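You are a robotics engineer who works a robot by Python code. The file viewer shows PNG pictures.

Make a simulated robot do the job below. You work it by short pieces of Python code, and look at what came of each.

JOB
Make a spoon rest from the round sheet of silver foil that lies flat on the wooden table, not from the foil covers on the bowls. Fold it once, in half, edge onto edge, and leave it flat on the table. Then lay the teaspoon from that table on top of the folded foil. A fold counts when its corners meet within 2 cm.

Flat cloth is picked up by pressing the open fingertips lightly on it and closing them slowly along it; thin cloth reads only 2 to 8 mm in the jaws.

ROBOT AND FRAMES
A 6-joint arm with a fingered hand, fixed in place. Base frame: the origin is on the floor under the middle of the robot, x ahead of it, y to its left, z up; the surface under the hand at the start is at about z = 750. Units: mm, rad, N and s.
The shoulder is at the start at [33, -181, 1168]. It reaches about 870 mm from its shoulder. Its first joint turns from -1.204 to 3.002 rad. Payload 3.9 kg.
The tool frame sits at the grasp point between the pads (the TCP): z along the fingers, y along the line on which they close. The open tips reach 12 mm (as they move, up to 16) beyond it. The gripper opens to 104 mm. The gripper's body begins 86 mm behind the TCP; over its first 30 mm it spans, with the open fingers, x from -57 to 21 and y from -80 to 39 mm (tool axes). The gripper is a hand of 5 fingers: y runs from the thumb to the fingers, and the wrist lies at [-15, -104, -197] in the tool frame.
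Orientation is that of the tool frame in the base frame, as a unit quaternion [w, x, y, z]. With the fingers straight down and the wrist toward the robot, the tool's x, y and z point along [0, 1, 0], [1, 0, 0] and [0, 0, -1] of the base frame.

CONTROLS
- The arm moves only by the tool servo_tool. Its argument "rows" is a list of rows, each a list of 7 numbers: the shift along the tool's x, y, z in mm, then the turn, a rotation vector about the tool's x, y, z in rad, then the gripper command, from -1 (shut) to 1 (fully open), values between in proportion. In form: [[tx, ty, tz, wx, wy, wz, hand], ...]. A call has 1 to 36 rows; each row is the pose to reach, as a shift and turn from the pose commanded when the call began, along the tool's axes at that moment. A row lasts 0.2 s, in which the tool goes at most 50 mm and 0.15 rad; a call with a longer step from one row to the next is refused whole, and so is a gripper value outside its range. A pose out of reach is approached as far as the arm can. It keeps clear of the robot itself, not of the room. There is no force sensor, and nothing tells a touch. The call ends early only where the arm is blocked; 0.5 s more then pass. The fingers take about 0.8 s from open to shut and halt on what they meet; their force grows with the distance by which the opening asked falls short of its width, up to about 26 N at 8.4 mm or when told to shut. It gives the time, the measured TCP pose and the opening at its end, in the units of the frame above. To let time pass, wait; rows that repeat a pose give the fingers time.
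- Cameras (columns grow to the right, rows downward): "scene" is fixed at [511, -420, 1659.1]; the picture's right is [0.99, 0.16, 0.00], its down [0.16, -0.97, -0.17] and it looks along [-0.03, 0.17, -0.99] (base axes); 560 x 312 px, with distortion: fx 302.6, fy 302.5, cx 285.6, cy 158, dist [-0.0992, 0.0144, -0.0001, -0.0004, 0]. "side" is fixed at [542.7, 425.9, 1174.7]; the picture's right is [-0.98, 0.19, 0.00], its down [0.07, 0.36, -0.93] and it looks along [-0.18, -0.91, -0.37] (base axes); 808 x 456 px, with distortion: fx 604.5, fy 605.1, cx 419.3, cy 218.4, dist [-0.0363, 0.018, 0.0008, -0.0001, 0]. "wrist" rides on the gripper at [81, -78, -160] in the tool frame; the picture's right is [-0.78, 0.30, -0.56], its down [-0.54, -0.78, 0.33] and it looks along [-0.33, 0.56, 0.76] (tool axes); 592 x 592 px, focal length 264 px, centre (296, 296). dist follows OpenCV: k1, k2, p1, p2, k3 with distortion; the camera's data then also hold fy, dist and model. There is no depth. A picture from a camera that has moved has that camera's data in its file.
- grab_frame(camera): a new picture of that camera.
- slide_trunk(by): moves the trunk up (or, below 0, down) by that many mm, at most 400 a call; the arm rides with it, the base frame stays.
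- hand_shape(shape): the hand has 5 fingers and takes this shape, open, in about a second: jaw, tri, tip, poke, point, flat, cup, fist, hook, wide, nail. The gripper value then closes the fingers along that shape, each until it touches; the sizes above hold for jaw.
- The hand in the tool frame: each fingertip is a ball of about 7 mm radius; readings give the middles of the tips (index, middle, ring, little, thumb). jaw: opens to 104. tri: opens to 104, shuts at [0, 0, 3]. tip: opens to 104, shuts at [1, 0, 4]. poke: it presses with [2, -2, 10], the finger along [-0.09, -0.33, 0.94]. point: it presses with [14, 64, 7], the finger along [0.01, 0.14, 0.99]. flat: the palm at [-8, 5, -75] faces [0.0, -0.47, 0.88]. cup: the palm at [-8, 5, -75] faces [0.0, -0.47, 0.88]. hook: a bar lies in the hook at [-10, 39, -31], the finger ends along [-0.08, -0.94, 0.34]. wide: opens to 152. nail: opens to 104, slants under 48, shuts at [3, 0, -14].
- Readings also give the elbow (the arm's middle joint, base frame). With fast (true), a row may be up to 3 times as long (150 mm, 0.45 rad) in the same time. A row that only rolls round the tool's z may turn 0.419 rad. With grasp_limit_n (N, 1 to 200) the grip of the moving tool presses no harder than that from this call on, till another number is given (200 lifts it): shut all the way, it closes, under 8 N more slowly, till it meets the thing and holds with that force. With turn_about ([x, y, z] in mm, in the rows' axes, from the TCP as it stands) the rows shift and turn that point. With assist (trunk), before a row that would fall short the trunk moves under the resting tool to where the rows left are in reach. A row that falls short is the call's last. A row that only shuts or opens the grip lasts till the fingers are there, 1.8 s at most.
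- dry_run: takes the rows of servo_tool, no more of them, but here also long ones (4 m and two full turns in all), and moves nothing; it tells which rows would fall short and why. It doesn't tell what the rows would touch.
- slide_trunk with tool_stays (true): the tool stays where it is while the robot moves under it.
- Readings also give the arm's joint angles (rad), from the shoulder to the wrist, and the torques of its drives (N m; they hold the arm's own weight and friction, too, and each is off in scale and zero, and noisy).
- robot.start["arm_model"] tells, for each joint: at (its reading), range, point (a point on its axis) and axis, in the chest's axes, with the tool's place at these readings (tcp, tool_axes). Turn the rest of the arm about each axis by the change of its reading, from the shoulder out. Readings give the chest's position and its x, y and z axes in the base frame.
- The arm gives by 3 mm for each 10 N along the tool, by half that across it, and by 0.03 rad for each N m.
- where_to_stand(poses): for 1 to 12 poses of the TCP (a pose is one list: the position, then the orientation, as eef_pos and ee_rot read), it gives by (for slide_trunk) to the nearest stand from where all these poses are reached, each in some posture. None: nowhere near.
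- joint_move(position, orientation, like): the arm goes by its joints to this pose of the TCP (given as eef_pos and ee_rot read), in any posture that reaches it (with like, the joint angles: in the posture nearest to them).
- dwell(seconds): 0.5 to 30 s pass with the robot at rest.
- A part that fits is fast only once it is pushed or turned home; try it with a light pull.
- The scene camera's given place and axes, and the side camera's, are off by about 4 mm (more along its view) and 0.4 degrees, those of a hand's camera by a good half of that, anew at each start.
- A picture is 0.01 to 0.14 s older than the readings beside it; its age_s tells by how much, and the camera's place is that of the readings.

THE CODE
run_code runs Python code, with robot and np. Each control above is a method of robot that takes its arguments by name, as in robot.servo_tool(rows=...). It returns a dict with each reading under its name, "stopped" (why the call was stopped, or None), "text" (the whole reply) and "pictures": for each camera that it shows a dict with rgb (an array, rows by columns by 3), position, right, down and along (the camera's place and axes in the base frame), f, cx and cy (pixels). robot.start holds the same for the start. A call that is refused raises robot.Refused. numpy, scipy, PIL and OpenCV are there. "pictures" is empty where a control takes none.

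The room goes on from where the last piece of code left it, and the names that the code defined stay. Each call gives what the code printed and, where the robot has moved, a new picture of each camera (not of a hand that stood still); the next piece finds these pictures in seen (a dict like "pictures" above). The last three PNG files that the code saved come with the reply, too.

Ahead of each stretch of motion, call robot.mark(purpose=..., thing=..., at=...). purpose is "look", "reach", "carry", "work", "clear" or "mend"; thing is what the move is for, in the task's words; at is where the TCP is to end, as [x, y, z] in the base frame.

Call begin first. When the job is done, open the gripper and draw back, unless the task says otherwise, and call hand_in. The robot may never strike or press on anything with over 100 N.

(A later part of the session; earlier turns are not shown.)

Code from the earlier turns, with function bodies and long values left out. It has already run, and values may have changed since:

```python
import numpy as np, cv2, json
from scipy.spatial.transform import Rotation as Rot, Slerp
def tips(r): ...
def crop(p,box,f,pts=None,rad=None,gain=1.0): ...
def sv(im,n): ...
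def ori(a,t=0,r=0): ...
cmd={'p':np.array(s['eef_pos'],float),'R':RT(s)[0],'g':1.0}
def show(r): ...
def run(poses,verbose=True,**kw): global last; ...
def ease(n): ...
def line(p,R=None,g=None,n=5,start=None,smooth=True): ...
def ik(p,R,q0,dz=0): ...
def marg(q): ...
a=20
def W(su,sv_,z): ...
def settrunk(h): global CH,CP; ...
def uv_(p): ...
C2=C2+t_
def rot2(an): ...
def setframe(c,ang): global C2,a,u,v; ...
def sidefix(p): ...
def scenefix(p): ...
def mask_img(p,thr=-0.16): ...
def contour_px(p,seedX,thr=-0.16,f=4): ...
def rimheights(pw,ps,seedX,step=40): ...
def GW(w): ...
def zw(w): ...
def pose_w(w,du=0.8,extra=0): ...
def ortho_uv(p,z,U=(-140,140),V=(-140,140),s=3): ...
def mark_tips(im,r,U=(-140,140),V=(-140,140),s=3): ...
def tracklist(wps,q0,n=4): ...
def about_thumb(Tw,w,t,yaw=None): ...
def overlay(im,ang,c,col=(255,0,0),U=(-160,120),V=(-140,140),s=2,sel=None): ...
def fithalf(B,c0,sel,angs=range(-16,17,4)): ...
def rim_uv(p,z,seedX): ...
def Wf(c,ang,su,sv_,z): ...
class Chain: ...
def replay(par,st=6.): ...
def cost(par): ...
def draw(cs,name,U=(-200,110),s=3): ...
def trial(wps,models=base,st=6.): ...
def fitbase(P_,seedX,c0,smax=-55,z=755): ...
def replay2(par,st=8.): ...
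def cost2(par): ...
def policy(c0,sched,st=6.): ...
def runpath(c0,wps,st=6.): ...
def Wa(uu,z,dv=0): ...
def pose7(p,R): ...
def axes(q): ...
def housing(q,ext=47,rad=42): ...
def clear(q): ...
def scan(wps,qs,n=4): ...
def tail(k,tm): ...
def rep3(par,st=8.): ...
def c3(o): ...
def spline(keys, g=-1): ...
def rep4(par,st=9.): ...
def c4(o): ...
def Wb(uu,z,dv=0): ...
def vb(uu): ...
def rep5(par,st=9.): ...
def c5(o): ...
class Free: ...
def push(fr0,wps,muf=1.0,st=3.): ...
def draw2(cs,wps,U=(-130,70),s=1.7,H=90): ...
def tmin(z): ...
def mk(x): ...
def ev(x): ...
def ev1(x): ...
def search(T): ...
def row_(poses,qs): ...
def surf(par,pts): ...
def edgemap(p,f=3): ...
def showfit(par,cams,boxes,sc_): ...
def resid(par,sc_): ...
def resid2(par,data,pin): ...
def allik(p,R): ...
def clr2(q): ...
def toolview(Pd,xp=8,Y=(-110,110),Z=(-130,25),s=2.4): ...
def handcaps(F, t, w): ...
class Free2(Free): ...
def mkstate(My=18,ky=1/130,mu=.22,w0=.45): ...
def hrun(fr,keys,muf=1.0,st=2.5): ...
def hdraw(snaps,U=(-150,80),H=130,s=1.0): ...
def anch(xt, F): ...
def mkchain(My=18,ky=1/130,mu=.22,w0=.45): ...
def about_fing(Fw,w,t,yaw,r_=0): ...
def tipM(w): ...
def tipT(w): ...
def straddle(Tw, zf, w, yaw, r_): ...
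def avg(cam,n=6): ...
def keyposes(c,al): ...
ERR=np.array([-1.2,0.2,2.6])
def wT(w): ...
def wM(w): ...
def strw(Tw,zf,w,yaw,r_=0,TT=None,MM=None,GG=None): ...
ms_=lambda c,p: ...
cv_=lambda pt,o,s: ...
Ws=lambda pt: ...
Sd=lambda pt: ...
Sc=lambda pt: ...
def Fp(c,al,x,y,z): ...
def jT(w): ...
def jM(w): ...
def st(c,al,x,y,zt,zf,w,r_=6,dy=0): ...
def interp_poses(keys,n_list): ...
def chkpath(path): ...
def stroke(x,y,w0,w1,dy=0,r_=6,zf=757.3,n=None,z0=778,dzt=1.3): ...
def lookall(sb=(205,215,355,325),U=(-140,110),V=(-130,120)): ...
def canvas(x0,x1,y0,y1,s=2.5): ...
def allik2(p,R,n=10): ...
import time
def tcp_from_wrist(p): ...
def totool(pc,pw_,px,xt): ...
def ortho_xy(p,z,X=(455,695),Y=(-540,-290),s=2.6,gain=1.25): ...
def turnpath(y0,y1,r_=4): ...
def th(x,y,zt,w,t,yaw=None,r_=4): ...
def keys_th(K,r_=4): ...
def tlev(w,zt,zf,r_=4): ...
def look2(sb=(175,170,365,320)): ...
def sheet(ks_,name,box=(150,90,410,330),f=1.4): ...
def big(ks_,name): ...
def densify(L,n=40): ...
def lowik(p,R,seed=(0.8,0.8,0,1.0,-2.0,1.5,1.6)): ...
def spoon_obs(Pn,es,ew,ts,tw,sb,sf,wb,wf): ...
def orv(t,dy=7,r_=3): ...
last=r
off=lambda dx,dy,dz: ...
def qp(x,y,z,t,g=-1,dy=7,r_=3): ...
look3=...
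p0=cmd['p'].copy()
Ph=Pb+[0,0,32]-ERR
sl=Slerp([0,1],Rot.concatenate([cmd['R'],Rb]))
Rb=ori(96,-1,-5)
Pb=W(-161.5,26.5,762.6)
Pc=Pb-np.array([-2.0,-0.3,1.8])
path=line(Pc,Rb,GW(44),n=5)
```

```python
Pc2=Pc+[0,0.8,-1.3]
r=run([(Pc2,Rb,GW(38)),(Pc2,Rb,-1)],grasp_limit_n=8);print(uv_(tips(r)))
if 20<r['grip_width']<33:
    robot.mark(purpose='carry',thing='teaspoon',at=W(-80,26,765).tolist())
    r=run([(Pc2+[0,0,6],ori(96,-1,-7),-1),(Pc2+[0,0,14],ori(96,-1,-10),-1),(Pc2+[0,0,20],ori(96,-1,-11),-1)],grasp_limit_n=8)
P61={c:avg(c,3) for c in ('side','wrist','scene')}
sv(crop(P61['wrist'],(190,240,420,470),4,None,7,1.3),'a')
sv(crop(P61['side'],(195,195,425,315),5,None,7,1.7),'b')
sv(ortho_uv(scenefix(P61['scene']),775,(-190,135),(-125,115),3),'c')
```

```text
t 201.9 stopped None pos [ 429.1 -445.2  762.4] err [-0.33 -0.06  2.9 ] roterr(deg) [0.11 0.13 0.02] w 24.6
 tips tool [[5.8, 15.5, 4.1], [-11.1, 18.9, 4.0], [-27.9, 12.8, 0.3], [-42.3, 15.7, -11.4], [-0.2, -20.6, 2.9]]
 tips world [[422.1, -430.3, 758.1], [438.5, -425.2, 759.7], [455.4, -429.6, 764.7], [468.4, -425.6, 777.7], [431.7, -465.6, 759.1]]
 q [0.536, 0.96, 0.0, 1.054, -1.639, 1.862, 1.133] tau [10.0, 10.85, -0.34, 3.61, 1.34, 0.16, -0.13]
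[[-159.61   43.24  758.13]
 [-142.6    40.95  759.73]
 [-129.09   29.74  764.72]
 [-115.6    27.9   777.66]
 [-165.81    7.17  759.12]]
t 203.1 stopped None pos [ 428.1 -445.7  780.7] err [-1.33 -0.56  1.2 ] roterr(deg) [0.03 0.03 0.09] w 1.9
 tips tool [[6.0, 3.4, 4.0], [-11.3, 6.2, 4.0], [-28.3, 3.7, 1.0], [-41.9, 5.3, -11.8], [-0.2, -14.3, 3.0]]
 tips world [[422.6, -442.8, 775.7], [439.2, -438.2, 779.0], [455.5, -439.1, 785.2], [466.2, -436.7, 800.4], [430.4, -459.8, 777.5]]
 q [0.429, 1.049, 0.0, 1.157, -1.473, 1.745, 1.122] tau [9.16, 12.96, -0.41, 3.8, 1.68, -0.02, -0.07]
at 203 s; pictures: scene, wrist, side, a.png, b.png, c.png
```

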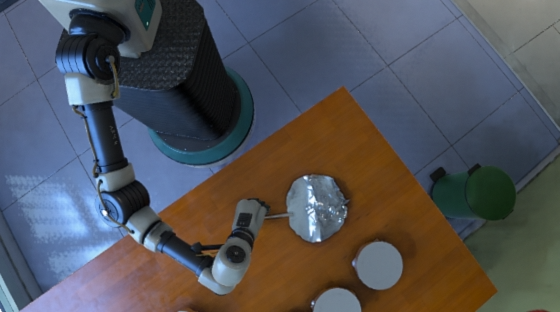

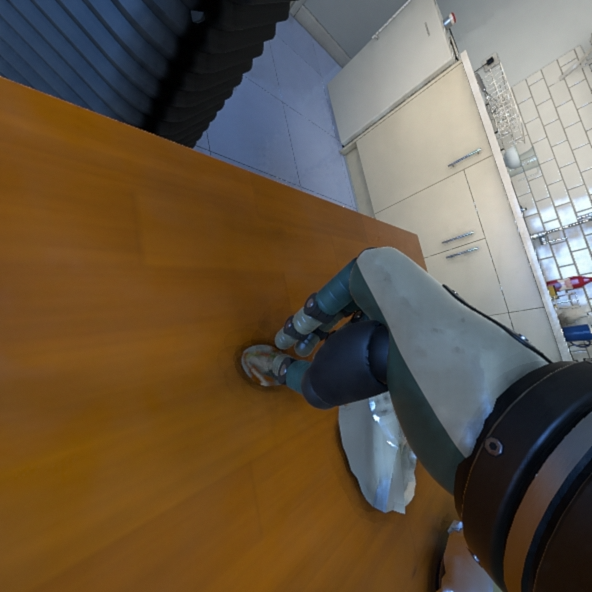

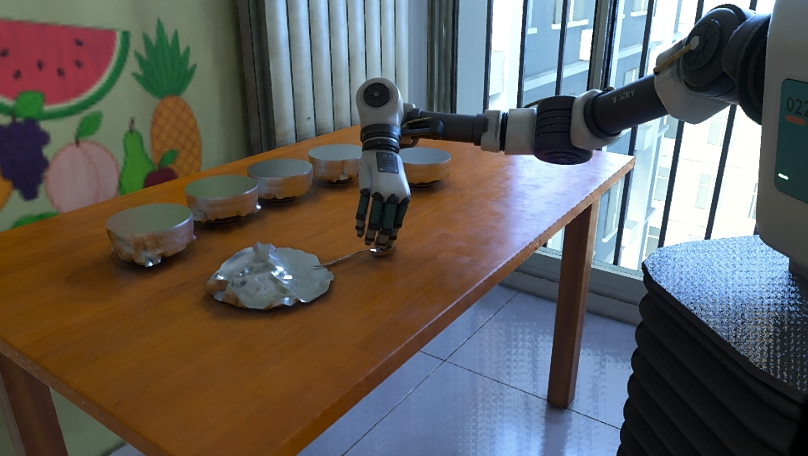

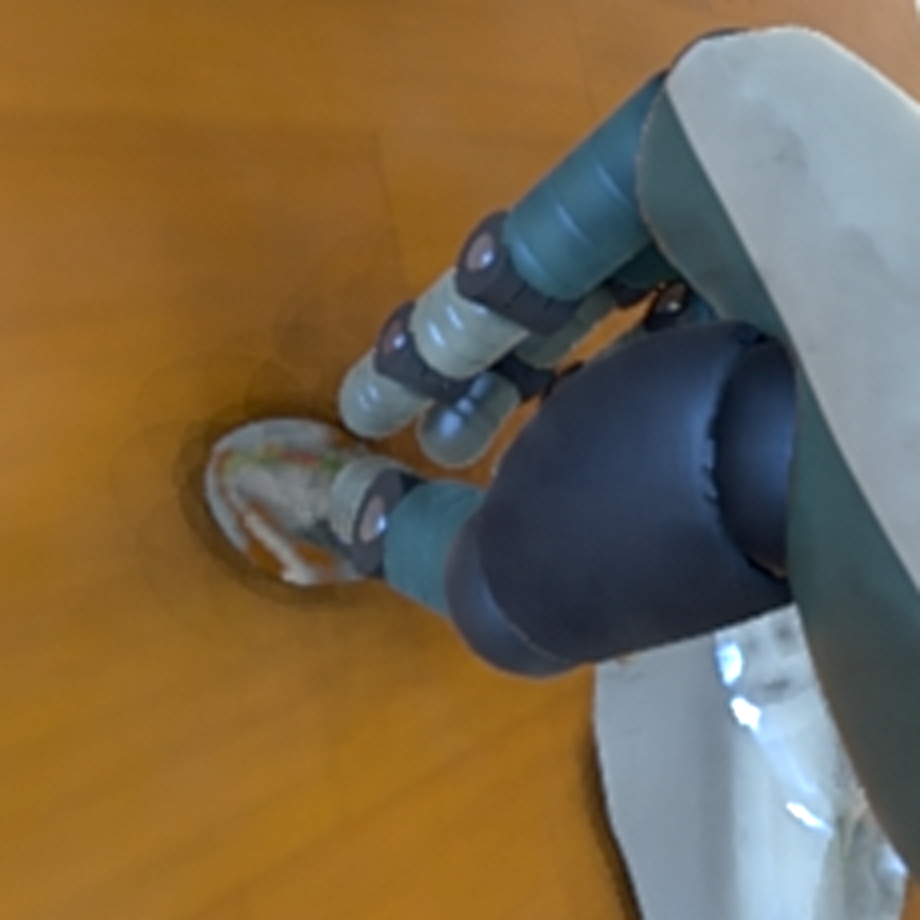

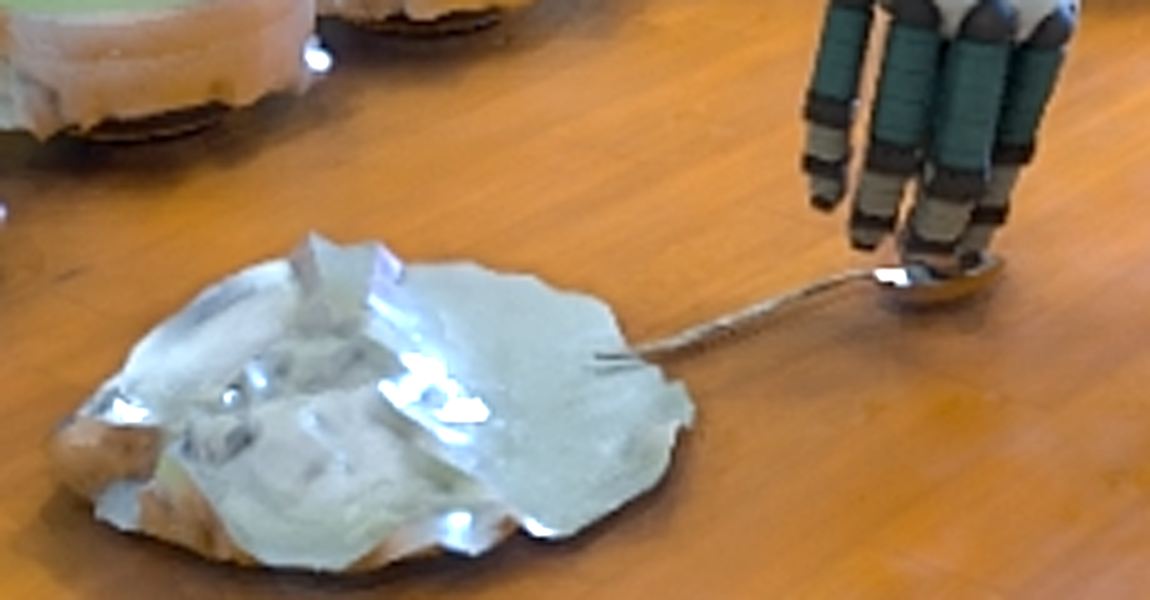

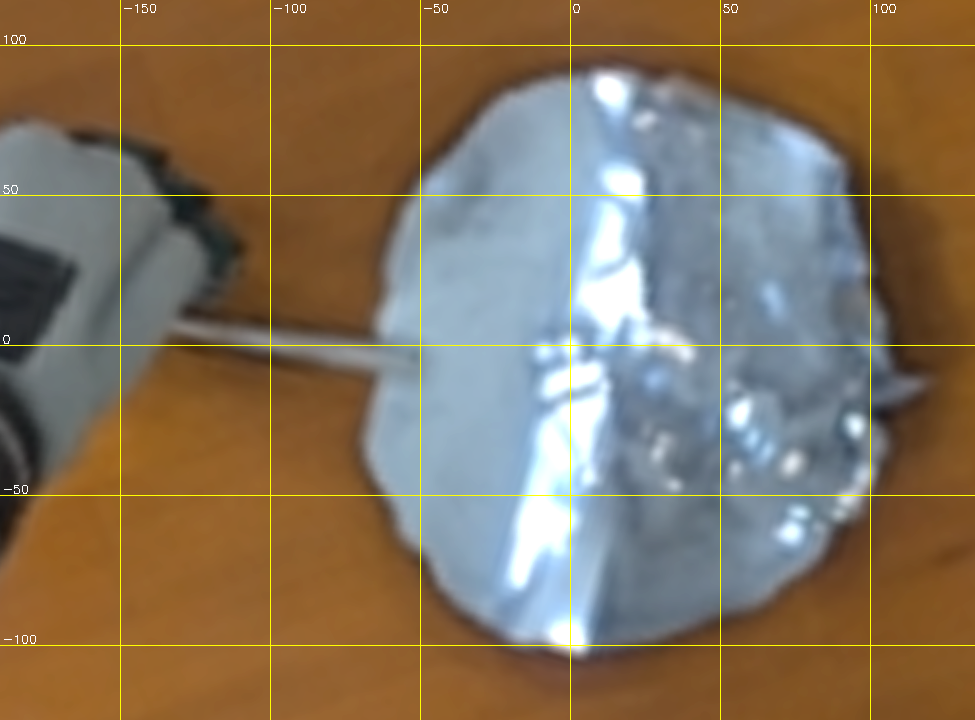

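```python
for nm,p,R in [('d0',W(-46,3,762),ori(92,0,-3)),('d1',W(-124,6,762),ori(92,0,-3)),('pinch',W(25,-8,768),orv(0)),('top',W(-42,-5,835),orv(-25)),('land',W(-122,-5,790),orv(-33)),('land25',W(-122,-5,790),orv(-25))]:
    print(nm)
    for q in allik2(p,R,6): print('   ',q,round(marg(q),2),np.round(clr2(q)))
sv(np.hstack([ortho_uv(P61['wrist'],760,(-210,-90),(-40,80),5),ortho_uv(scenefix(P61['scene']),757,(-140,-20),(-60,60),5)]),'a')
```

```text
d0
    [ 1.07  0.69  0.    0.54 -2.16  1.88  1.03] 0.13 [134. 133.]
d1
    [ 0.76  0.86  0.    0.86 -1.85  1.91  1.12] 0.1 [133. 114.]
    [-1.    2.19  0.    1.11  0.12  1.19  0.61] 0.15 [146. 291.]
pinch
    [ 0.89  0.68  0.    0.89 -2.08  1.38  2.17] 0.63 [140. 102.]
    [-1.02  2.41  0.    1.25  0.75  0.58  1.26] 0.13 [138. 299.]
top
    [ 0.33  1.05  0.    1.28 -1.18  0.93  1.99] 1.01 [128. 119.]
    [-0.59  1.87  0.    1.64  0.73  0.48  0.78] 0.56 [139. 283.]
land
land25
at 203 s; pictures: a.png
```

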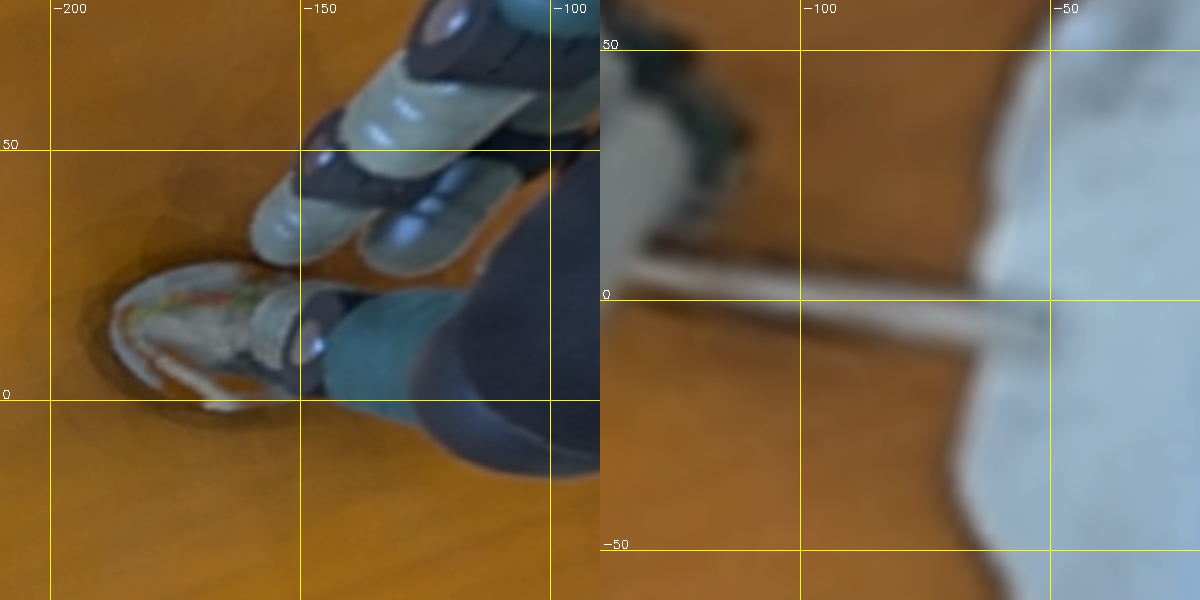

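```python
t0=time.time()
for h in (-69,-20,-120):
  settrunk(h);print('trunk',h)
  for dy in (-5,7,20):
    o=[]
    for x,z,t in ((-90,818,-25),(-105,806,-25),(-120,792,-20),(-120,792,-12),(-120,792,-5)):
        S=allik2(W(x,-5,z),orv(t,dy),5)
        o.append(f'{x},{t}:'+','.join(f'q1={q[0]:.2f} {min(clr2(q)):.0f}/m{marg(q):.2f}' for q in S))
    print(dy,' | '.join(o))
settrunk(-69);print(time.time()-t0)
```

```text
trunk -69
-5 -90,-25: | -105,-25: | -120,-20: | -120,-12: | -120,-5:q1=-0.03 156/m0.62,q1=-0.33 150/m0.83
7 -90,-25:q1=-0.04 109/m1.11,q1=-0.42 110/m0.73 | -105,-25:q1=-0.27 96/m0.89,q1=-0.29 96/m0.86 | -120,-20: | -120,-12:q1=-0.01 127/m1.04,q1=-0.42 124/m0.73 | -120,-5:q1=0.19 151/m0.84,q1=-0.50 145/m0.65
20 -90,-25:q1=0.20 114/m0.97,q1=-0.59 120/m0.57 | -105,-25:q1=0.09 101/m1.01,q1=-0.58 108/m0.58 | -120,-20:q1=0.07 103/m0.99,q1=-0.58 107/m0.58 | -120,-12:q1=0.23 128/m0.85,q1=-0.60 129/m0.56 | -120,-5:q1=0.37 136/m0.70,q1=-0.63 147/m0.52
trunk -20
-5 -90,-25:q1=0.01 107/m1.07,q1=-0.81 150/m0.35 | -105,-25:q1=-0.06 94/m1.09,q1=-0.82 138/m0.33 | -120,-20:q1=-0.08 98/m1.07,q1=-0.81 135/m0.35 | -120,-12:q1=0.02 129/m0.82,q1=-0.78 146/m0.37 | -120,-5:q1=0.14 154/m0.66,q1=-0.80 151/m0.35
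7 -90,-25:q1=0.13 109/m1.12,q1=-0.90 140/m0.25 | -105,-25:q1=0.06 96/m1.14,q1=-0.92 129/m0.23 | -120,-20:q1=0.05 99/m1.12,q1=-0.92 126/m0.24 | -120,-12:q1=0.15 126/m1.02,q1=-0.88 139/m0.27 | -120,-5:q1=0.25 149/m0.90,q1=-0.89 152/m0.26
20 -90,-25:q1=0.27 113/m0.89,q1=-0.99 137/m0.16 | -105,-25:q1=0.21 101/m0.90,q1=-1.01 127/m0.14 | -120,-20:q1=0.20 103/m0.88,q1=-1.01 125/m0.14 | -120,-12:q1=0.30 127/m0.79,q1=-0.98 141/m0.17 | -120,-5:q1=0.39 147/m0.69,q1=-0.98 155/m0.17
trunk -120
-5 -90,-25: | -105,-25: | -120,-20: | -120,-12: | -120,-5:
7 -90,-25: | -105,-25: | -120,-20: | -120,-12: | -120,-5:
20 -90,-25: | -105,-25: | -120,-20: | -120,-12: | -120,-5:q1=-0.17 146/m0.92,q1=0.30 137/m0.77
15.6609206199646
at 203 s; pictures: none, as the robot has not moved
```

```python
def gp(xc,yc,zt,zf,w,yaw,r_):
    g=st(C2,a,0,0,zt,zf,w,r_,yaw-a);return (np.r_[W(xc,yc,0)[:2]-ERR[:2],g[0][2]],g[1],g[2])
gA=gp(-46,1,758.3,759.5,50,92,-3)
print(np.round(uv_(gA[0]+ERR+gA[1].apply([[6,32,4],[-11,32,4],[-27,33,0],[0,-32,3]])),1))
p0=cmd['p'].copy();sl=Slerp([0,1],Rot.concatenate([cmd['R'],gA[1]]))
path=[(np.r_[(p0+(gA[0]-p0)*k)[:2],z],sl(min(k,1)),GW(w)) for k,z,w in zip([.04,.18,.42,.68,.9,1,1,1],[786,790,791,789,783,774,765,gA[0][2]],[16,34,46,50,50,50,50,50])]
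n1=len(path)
drag=[gp(-46-78*k,1+3*k,758.3,759.5,50,92,-3) for k in ease(10)]
if chkpath(path+drag):
    robot.mark(purpose='reach',thing='round sheet of silver foil',at=gA[0].tolist())
    r=run(path,grasp_limit_n=1);print(uv_(tips(r)))
    robot.mark(purpose='work',thing='round sheet of silver foil',at=drag[-1][0].tolist())
    r=run(drag[:5],grasp_limit_n=1)
    P62=look3((205,195,445,320))
    sv(crop(P62['wrist'],(160,240,460,590),3,None,7,1.2),'b')
```

```text
[[-38.8  32.8 758.6]
 [-23.2  26.2 759.5]
 [ -8.3  20.8 764.3]
 [-58.3 -28.4 758. ]]
18 step 31 0.04 clear [125.0, 124.0, 134.0, 128.0, 121.0, 116.0, 116.0] every row is in reach
t 205.0 stopped None pos [ 544.2 -421.7  762.8] err [ 0.11 -0.97  3.44] roterr(deg) [-0.02 -0.24  0.1 ] w 48.0
 tips tool [[5.6, 32.0, 4.2], [-10.7, 32.5, 4.8], [-27.8, 33.0, 0.5], [-42.4, 33.9, -11.5], [-0.6, -32.8, 2.7]]
 tips world [[537.7, -389.8, 759.2], [553.9, -388.7, 759.6], [570.8, -387.7, 764.8], [584.6, -386.7, 777.7], [546.2, -454.4, 759.2]]
 q [1.103, 0.686, 0.0, 0.473, -2.173, 1.878, 0.995] tau [14.45, 5.2, -0.4, 5.36, 1.25, 0.05, -0.16]
[[-37.74  31.06 759.22]
 [-22.53  25.17 759.56]
 [ -6.89  18.94 764.83]
 [  6.12  14.02 777.66]
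 [-57.33 -31.04 759.19]]
t 206.6 stopped None pos [ 509.  -436.7  762.2] err [ 0.89 -0.84  2.84] roterr(deg) [-0.36 -0.48  0.09] w 50.0
 tips tool [[5.6, 32.0, 4.2], [-10.7, 32.5, 4.8], [-27.8, 33.0, 0.5], [-42.4, 33.9, -11.5], [-1.5, -33.0, 2.9]]
 tips world [[502.5, -404.8, 758.4], [518.8, -403.7, 758.8], [535.6, -402.7, 764.1], [549.4, -401.6, 777.0], [511.9, -469.5, 758.6]]
 q [0.93, 0.763, 0.0, 0.681, -2.016, 1.915, 1.059] tau [10.19, 8.26, -0.41, 3.12, 0.64, 0.39, 0.04]
at 207 s; pictures: scene, wrist, side, a.png, c.png, b.png
```

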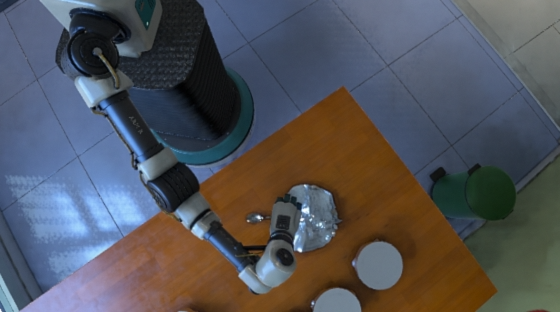

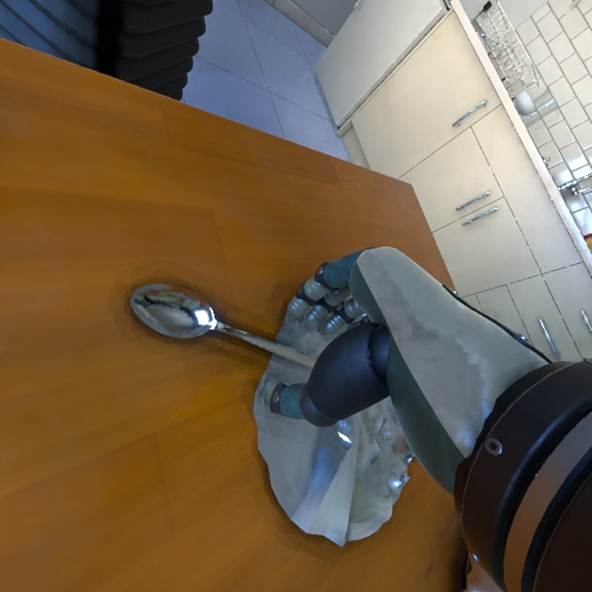

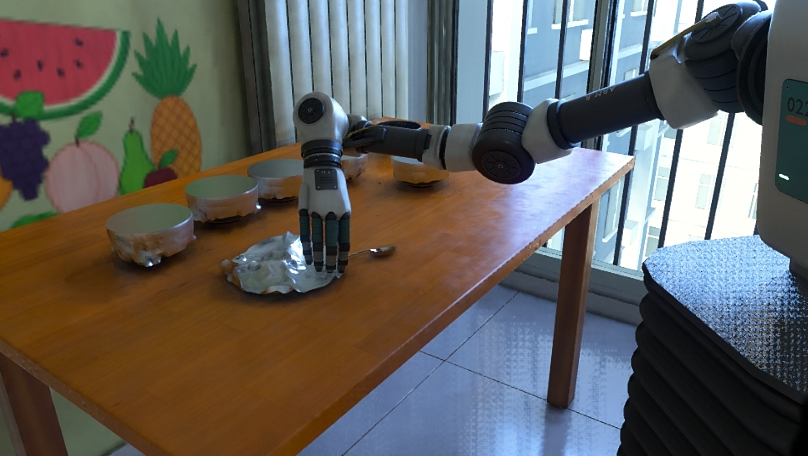

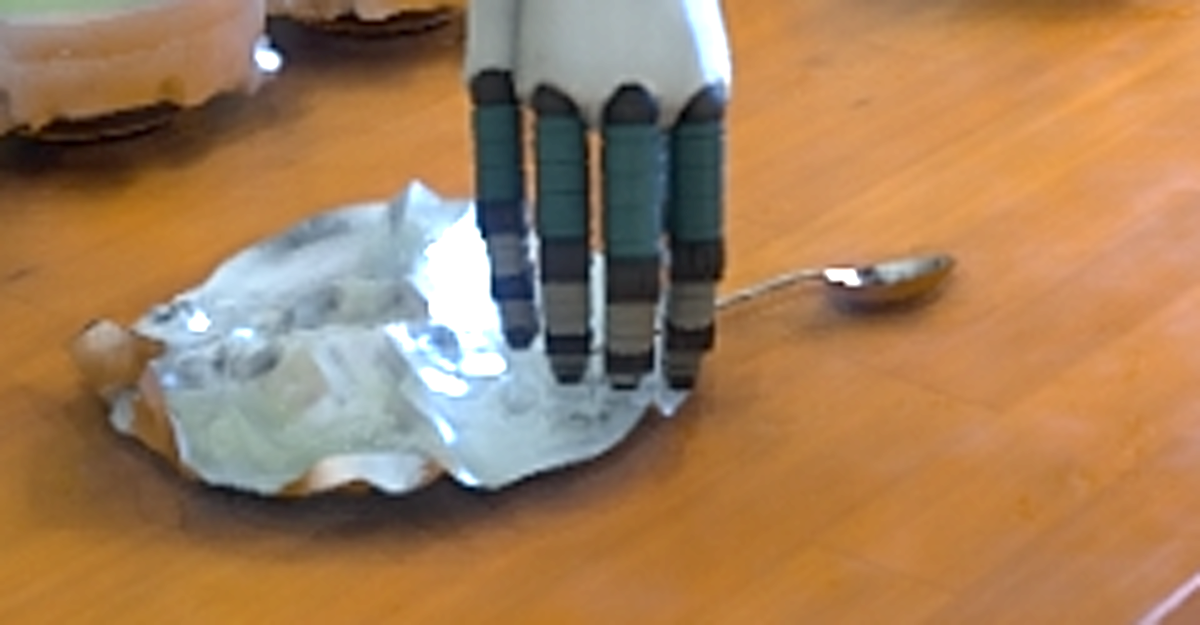

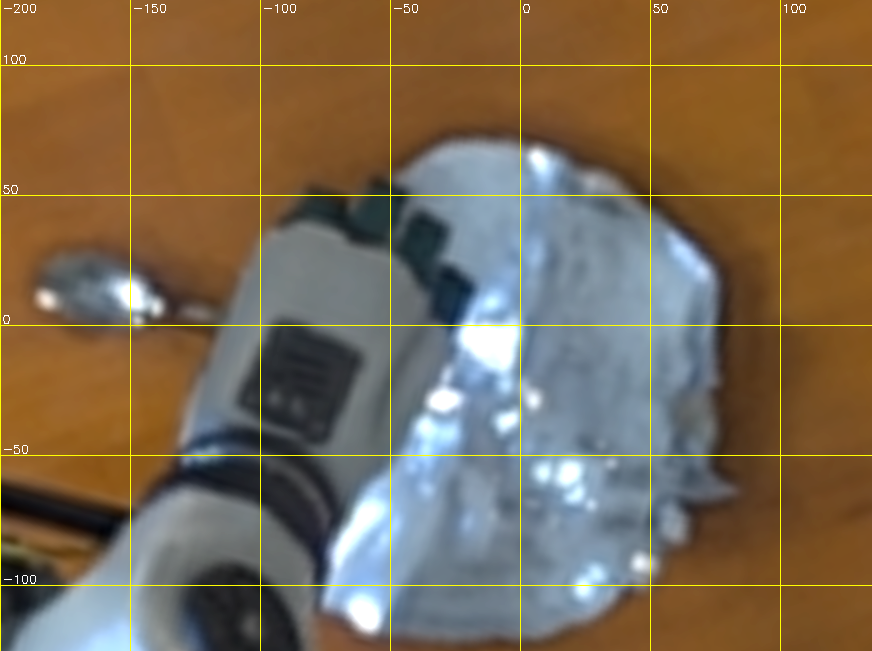

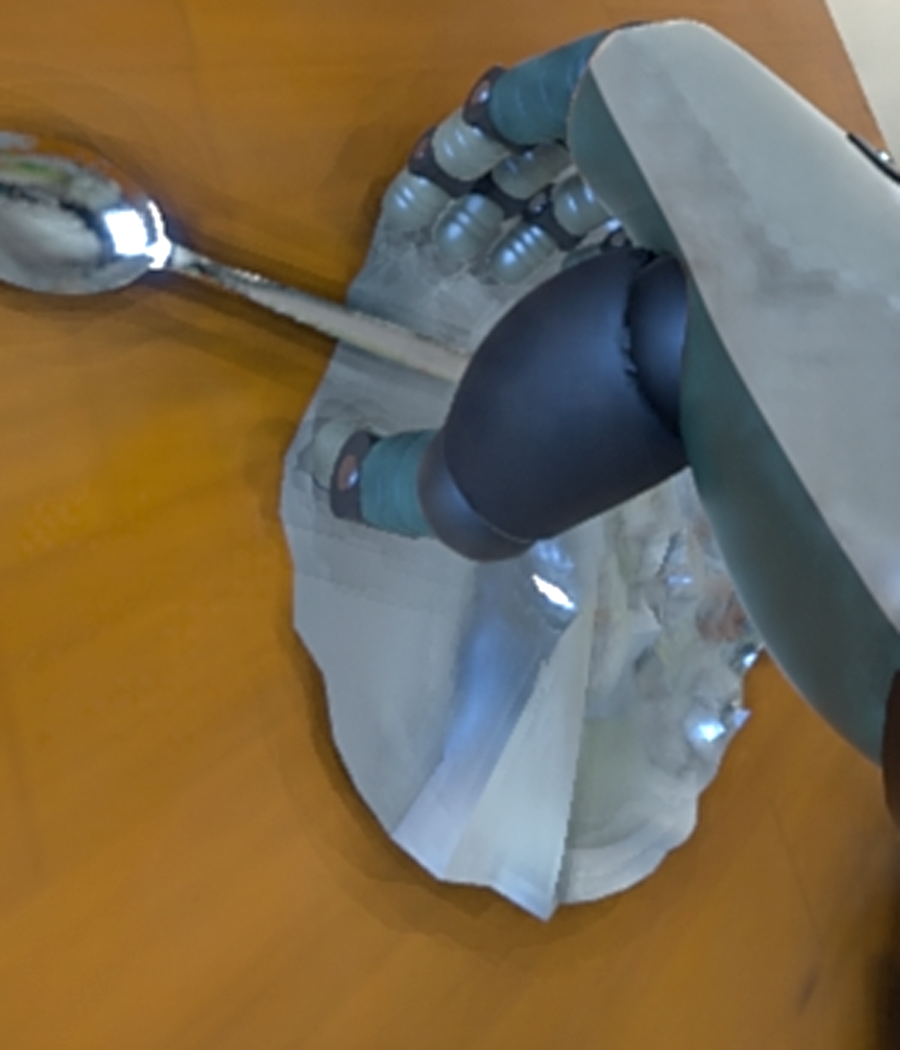

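```python
Tn=uv_(tips(last))[4];print(Tn)
def thy(x,y,zt,w,yaw,t,r_):
    R=ori(yaw,t,r_);return (W(x,y,zt)-R.apply(wT(w))-np.array([0.5,-0.8,2.6]),R,GW(w))
K_=[(Tn[0],Tn[1],92,-5,-3)]+[(Tn[0]-29*k,Tn[1]+7*k,92+7*k,-6.5,-3-4*k) for k in ease(6)]
path=[thy(x,y,758.3,50,yw,t,r_) for x,y,yw,t,r_ in K_]
q=np.array(last['joint angles'])
for p,R,g in path[::2]: q,e=ik(p,R,q);print(q,round(e,1),round(marg(q),2),np.round(uv_(p+ERR+R.apply([[6,32,4],[-11,32,4]])),1).tolist())
if chkpath(path):
    robot.mark(purpose='work',thing='round sheet of silver foil',at=path[-1][0].tolist())
    r=run(path,grasp_limit_n=1);print(uv_(tips(r)))
    P63=look3((205,195,445,320))
    sv(crop(P63['wrist'],(160,240,460,590),3,None,7,1.2),'b')
```

```text
[-94.81 -30.31 758.64]
[ 1.    0.76  0.    0.55 -2.02  1.93  1.  ] 0.0 0.08 [[-76.0, 32.6, 762.6], [-60.4, 25.9, 763.5]]
[ 0.98  0.78  0.    0.56 -1.98  1.95  0.96] 0.0 0.06 [[-85.5, 34.9, 764.2], [-69.8, 28.7, 765.4]]
[ 0.89  0.81  0.    0.65 -1.91  1.97  0.94] 0.0 0.04 [[-103.1, 39.2, 764.0], [-87.1, 33.9, 765.8]]
[ 0.85  0.83  0.    0.69 -1.87  1.98  0.92] 0.0 0.03 [[-112.6, 41.5, 763.9], [-96.4, 36.6, 766.0]]
7 step 8 0.058 clear [121.0, 117.0, 115.0, 115.0] every row is in reach
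t 208.6 stopped None pos [ 478.4 -444.8  765.4] err [ 1.3  -1.54  3.04] roterr(deg) [-0.25 -0.22  0.12] w 50.6
 tips tool [[5.6, 32.0, 4.2], [-10.7, 32.5, 4.8], [-27.8, 33.0, 0.5], [-42.4, 33.9, -11.5], [0.1, -34.0, 3.0]]
 tips world [[468.3, -413.7, 764.0], [484.3, -410.8, 765.5], [500.5, -408.3, 771.9], [513.5, -406.9, 785.7], [484.0, -477.8, 758.7]]
 q [0.845, 0.824, 0.0, 0.707, -1.869, 1.979, 0.929] tau [10.23, 9.11, -0.42, 3.96, 0.93, 0.26, 0.03]
[[-110.7    38.74  764.03]
 [ -94.98   34.63  765.52]
 [ -79.23   29.95  771.94]
 [ -66.9    25.83  785.68]
 [-123.59  -26.01  758.74]]
at 209 s; pictures: scene, wrist, side, a.png, c.png, b.png
```

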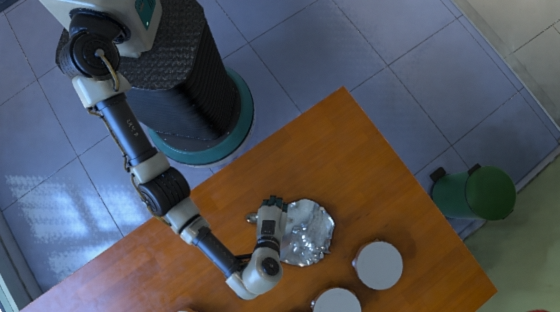

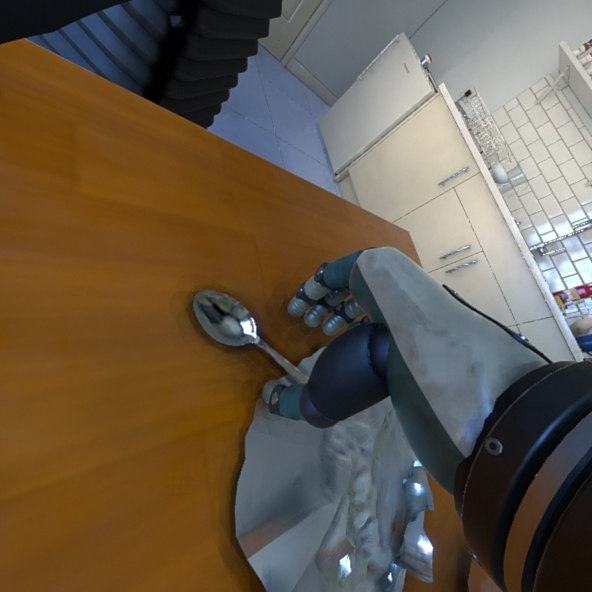

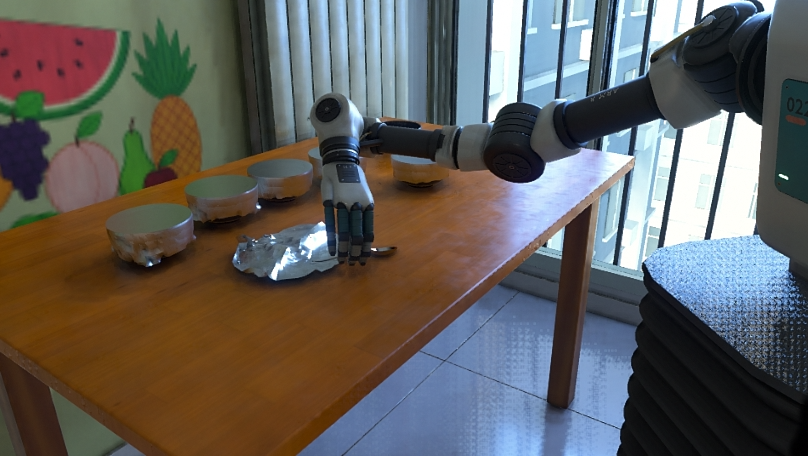

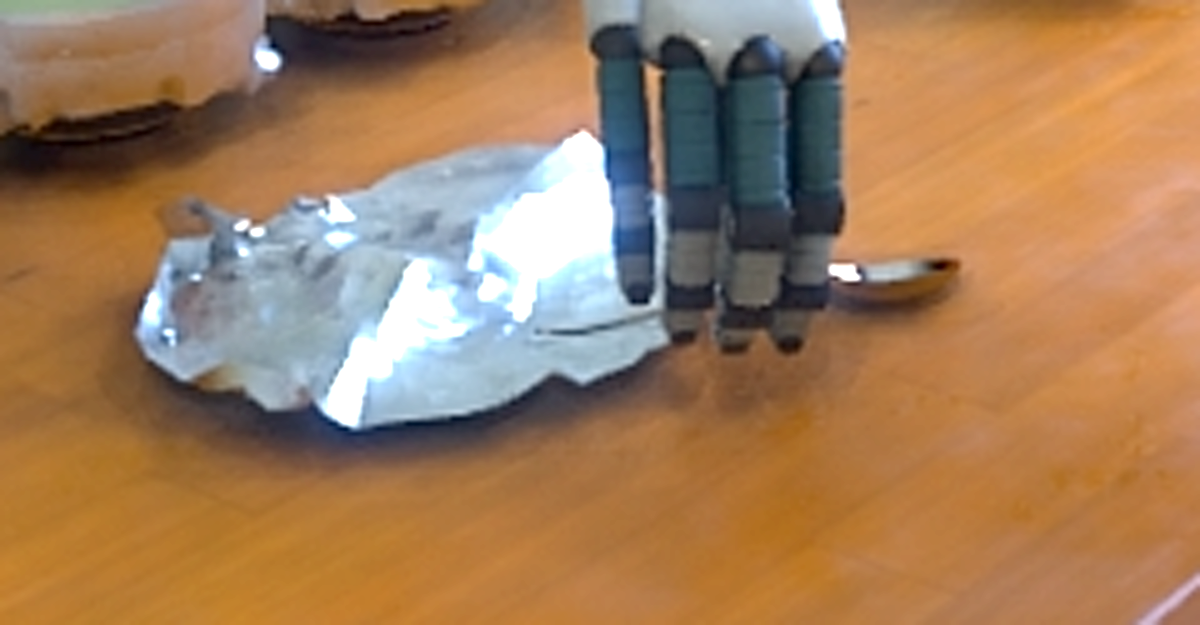

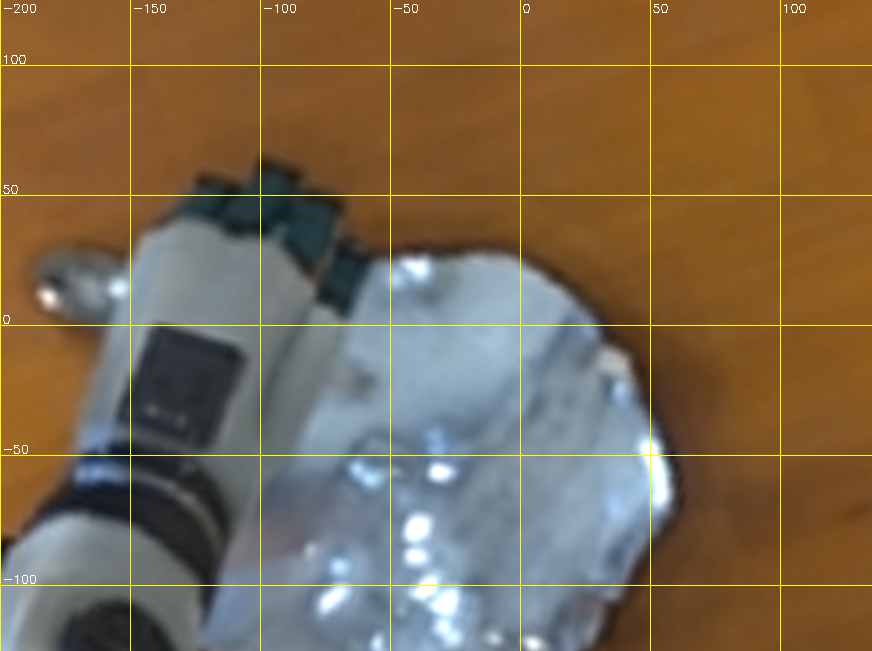

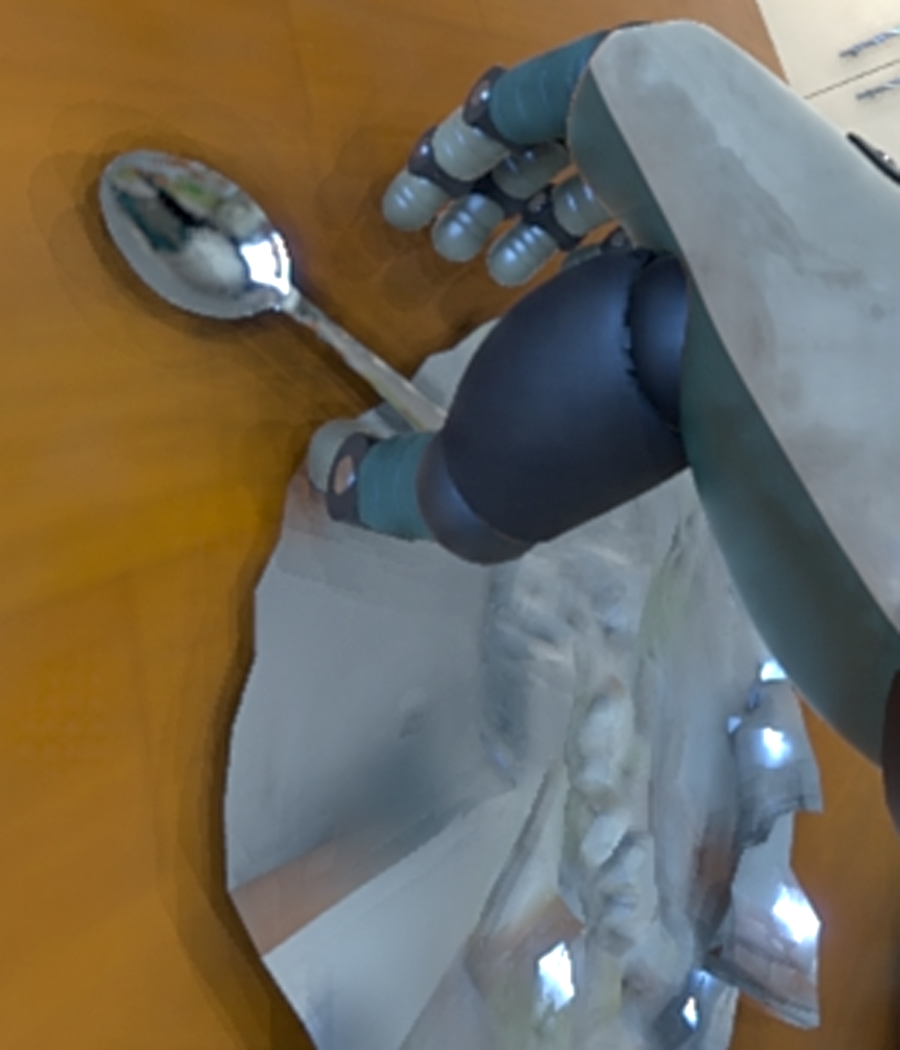

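```python
robot.mark(purpose='clear',thing='round sheet of silver foil',at=(cmd['p']+[0,0,45]).tolist())
r=robot.slide_trunk(by=45);show(r);print(r['trunk travel left (down, up)'])
cmd['p']=cmd['p']+[0,0,45];settrunk(-24);last=r
print(np.array(r['eef_pos'])-cmd['p'])
P64={c:avg(c,4) for c in ('side','wrist','scene')}
sv(crop(P64['side'],(215,195,425,305),5,None,7,1.7),'a')
sv(np.hstack([ortho_uv(P64['wrist'],757,(-200,80),(-190,50),2.5),ortho_uv(scenefix(P64['scene']),760,(-200,80),(-190,50),2.5)]),'b')
```

```text
t 209.8 stopped None pos [ 476.9 -444.4  807.7] err [-0.2  -1.14 45.34] roterr(deg) [0.08 0.16 0.04] w 50.1
 tips tool [[5.6, 32.0, 4.2], [-10.7, 32.5, 4.8], [-27.8, 33.0, 0.5], [-42.4, 33.9, -11.5], [-0.6, -33.4, 3.4]]
 tips world [[466.8, -413.3, 806.6], [482.8, -410.4, 808.0], [499.1, -408.0, 814.3], [512.1, -406.6, 828.0], [483.0, -476.6, 800.6]]
 q [0.867, 0.794, 0.0, 0.613, -1.948, 1.979, 0.887] tau [13.36, 9.07, -0.22, 5.81, 1.61, 0.42, -0.04]
[-251.0, 206.0]
[-0.2  -1.14  0.34]
at 210 s; pictures: scene, wrist, side, a.png, b.png
```

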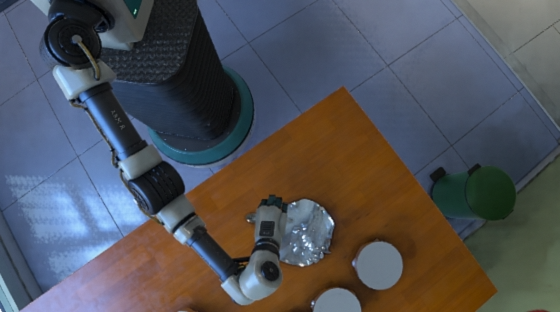

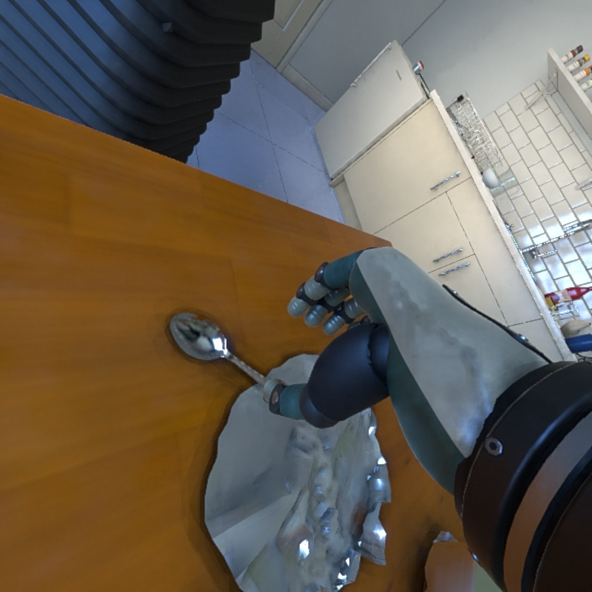

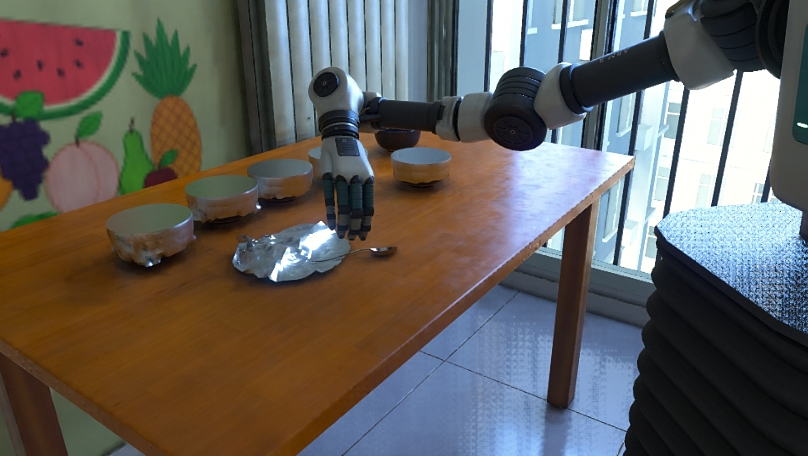

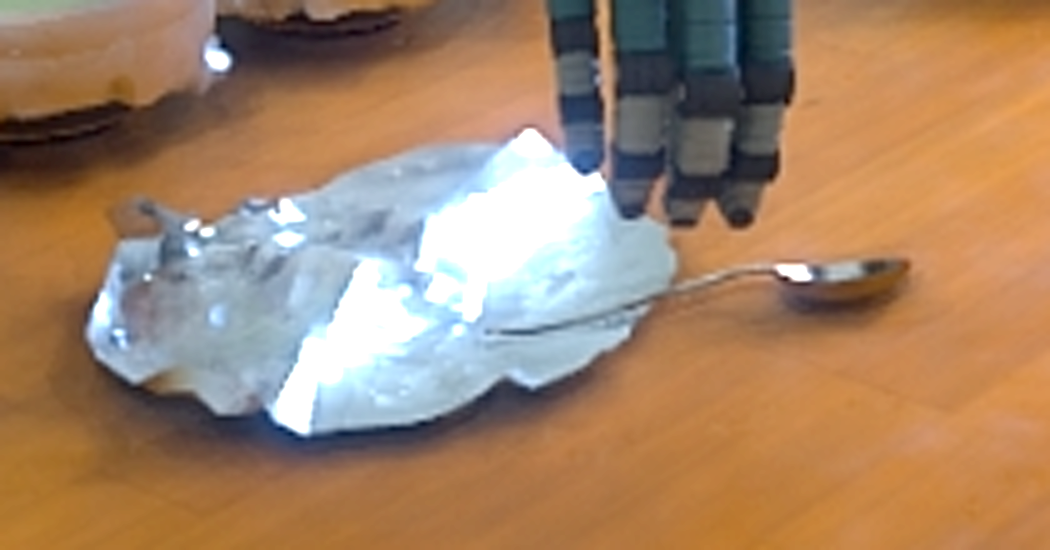

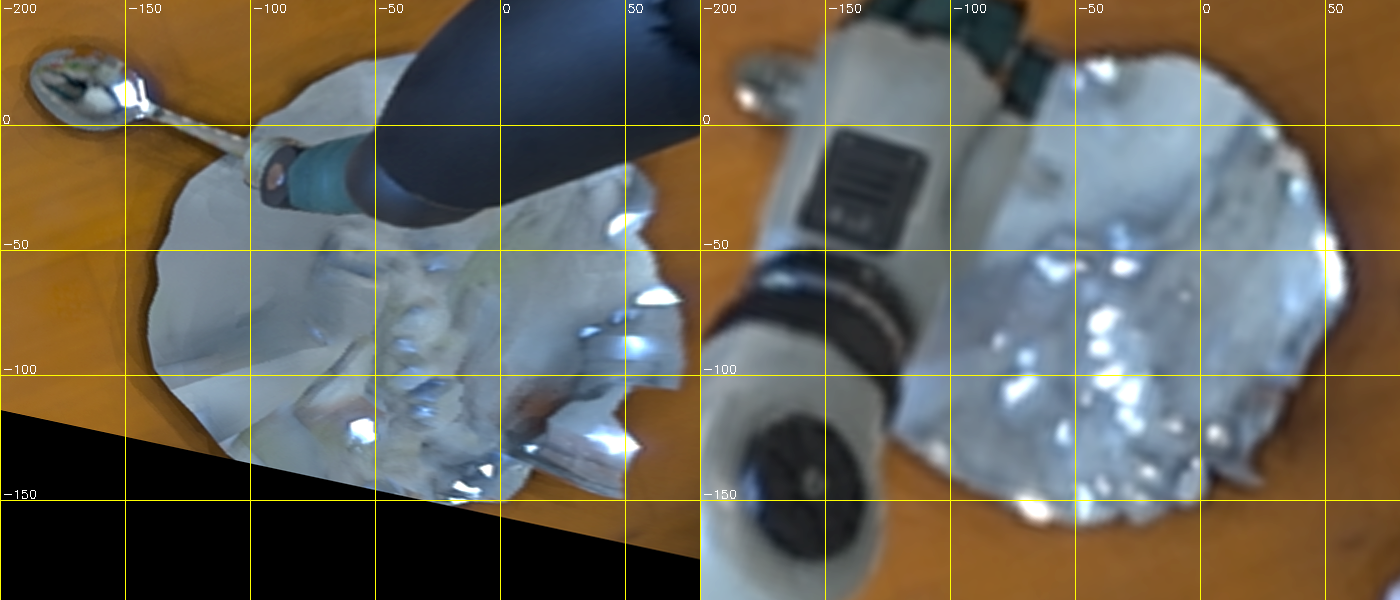

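```python
def rot(d): return np.array([[np.cos(np.radians(d)),-np.sin(np.radians(d))],[np.sin(np.radians(d)),np.cos(np.radians(d))]])
Cm=np.array([-42,-66.]);Kc=np.array([-70,-21.5]);ax_=np.array([np.cos(np.radians(-18)),np.sin(np.radians(-18))])
Th0=Cm+rot(-52)@[-58,-46]
def two(Tf,yaw,zt=757.6,zf=759.2,w=92,r_=-5): return st(C2,a,Tf[0],Tf[1],zt,zf,w,r_,yaw-a)
g0=two(Th0,51)
print(Th0,np.round(uv_(g0[0]+ERR+g0[1].apply([[6,53,4],[-11,53,4],[-27,54,0],[0,-53,3]])),1))
p0=cmd['p'].copy();sl=Slerp([0,1],Rot.concatenate([cmd['R'],g0[1]]))
ks=ease(9)
path=[(np.r_[(p0+(g0[0]-p0)*k)[:2],p0[2]-22*k**2],sl(min(k,1)),GW(50+42*min(1,1.5*k))) for k in ks]+[(np.r_[g0[0][:2],z],g0[1],g0[2]) for z in (773,764,g0[0][2])]
turn=[two(Kc+rot(39*k)@(Th0-Kc),51+39*k) for k in ease(8)]
Th1=Kc+rot(39)@(Th0-Kc)
slide=[two(Th1-32*k*ax_,90) for k in ease(5)]
q=np.array(last['joint angles'])
for p,R,g in (path+turn+slide)[::4]: q,e=ik(p,R,q);print(q,round(e,1),round(marg(q),2),np.round(clr2(q)))
if chkpath(path+turn+slide):
    robot.mark(purpose='mend',thing='round sheet of silver foil',at=turn[-1][0].tolist())
    r=run(path,grasp_limit_n=1);print(uv_(tips(r)))
    P65={c:avg(c,2) for c in ('side','wrist','scene')}
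    r=run(turn,grasp_limit_n=1);print(uv_(tips(r)))
    def look4():
        Pn={c:avg(c,3) for c in ('side','wrist','scene')}
        sv(crop(Pn['side'],(205,195,425,315),5,None,7,1.7),'a')
        sv(np.hstack([ortho_uv(Pn['wrist'],757,(-200,100),(-150,100),2.4),ortho_uv(scenefix(Pn['scene']),760,(-200,100),(-150,100),2.4)]),'b');return Pn
    P66=look4()
```

```text
[-113.96  -48.62] [[ -20.7    3.2  757.7]
 [ -13.3  -12.1  759.2]
 [  -5.7  -25.7  764.6]
 [-113.4  -48.6  757.3]]
[ 0.88  0.79  0.    0.59 -1.95  1.95  0.89] 0.0 0.05 [162. 168.]
[ 0.75  0.82  0.    0.76 -1.8   1.64  1.34] 0.0 0.36 [158. 156.]
[ 0.67  0.81  0.    0.87 -1.83  1.4   1.68] 0.0 0.61 [152. 145.]
[ 0.68  0.78  0.    0.78 -1.84  1.38  1.59] 0.0 0.63 [124. 133.]
[ 1.02  0.71  0.    0.31 -2.1   1.62  1.02] 0.0 0.28 [127. 167.]
[ 1.22  0.69  0.    0.03 -2.3   1.64  0.74] 5.7 0.0 [136. 199.]
[ 0.97  0.73  0.    0.38 -2.12  1.76  0.86] 0.0 0.24 [131. 163.]
25 step 12 0.14 clear [162.0, 160.0, 149.0, 139.0, 124.0, 125.0, -99.0, -99.0, 131.0, 131.0] would fall short: row 19, 20, 21 (row 19: joint 3 at its end (1 is at the shoulder); short by 1.0 mm and 0.07 rad; another posture of the arm reaches the last pose; with assist the robot looks for a place from which the rows are in reach)
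at 210 s; pictures: scene, wrist, side
```

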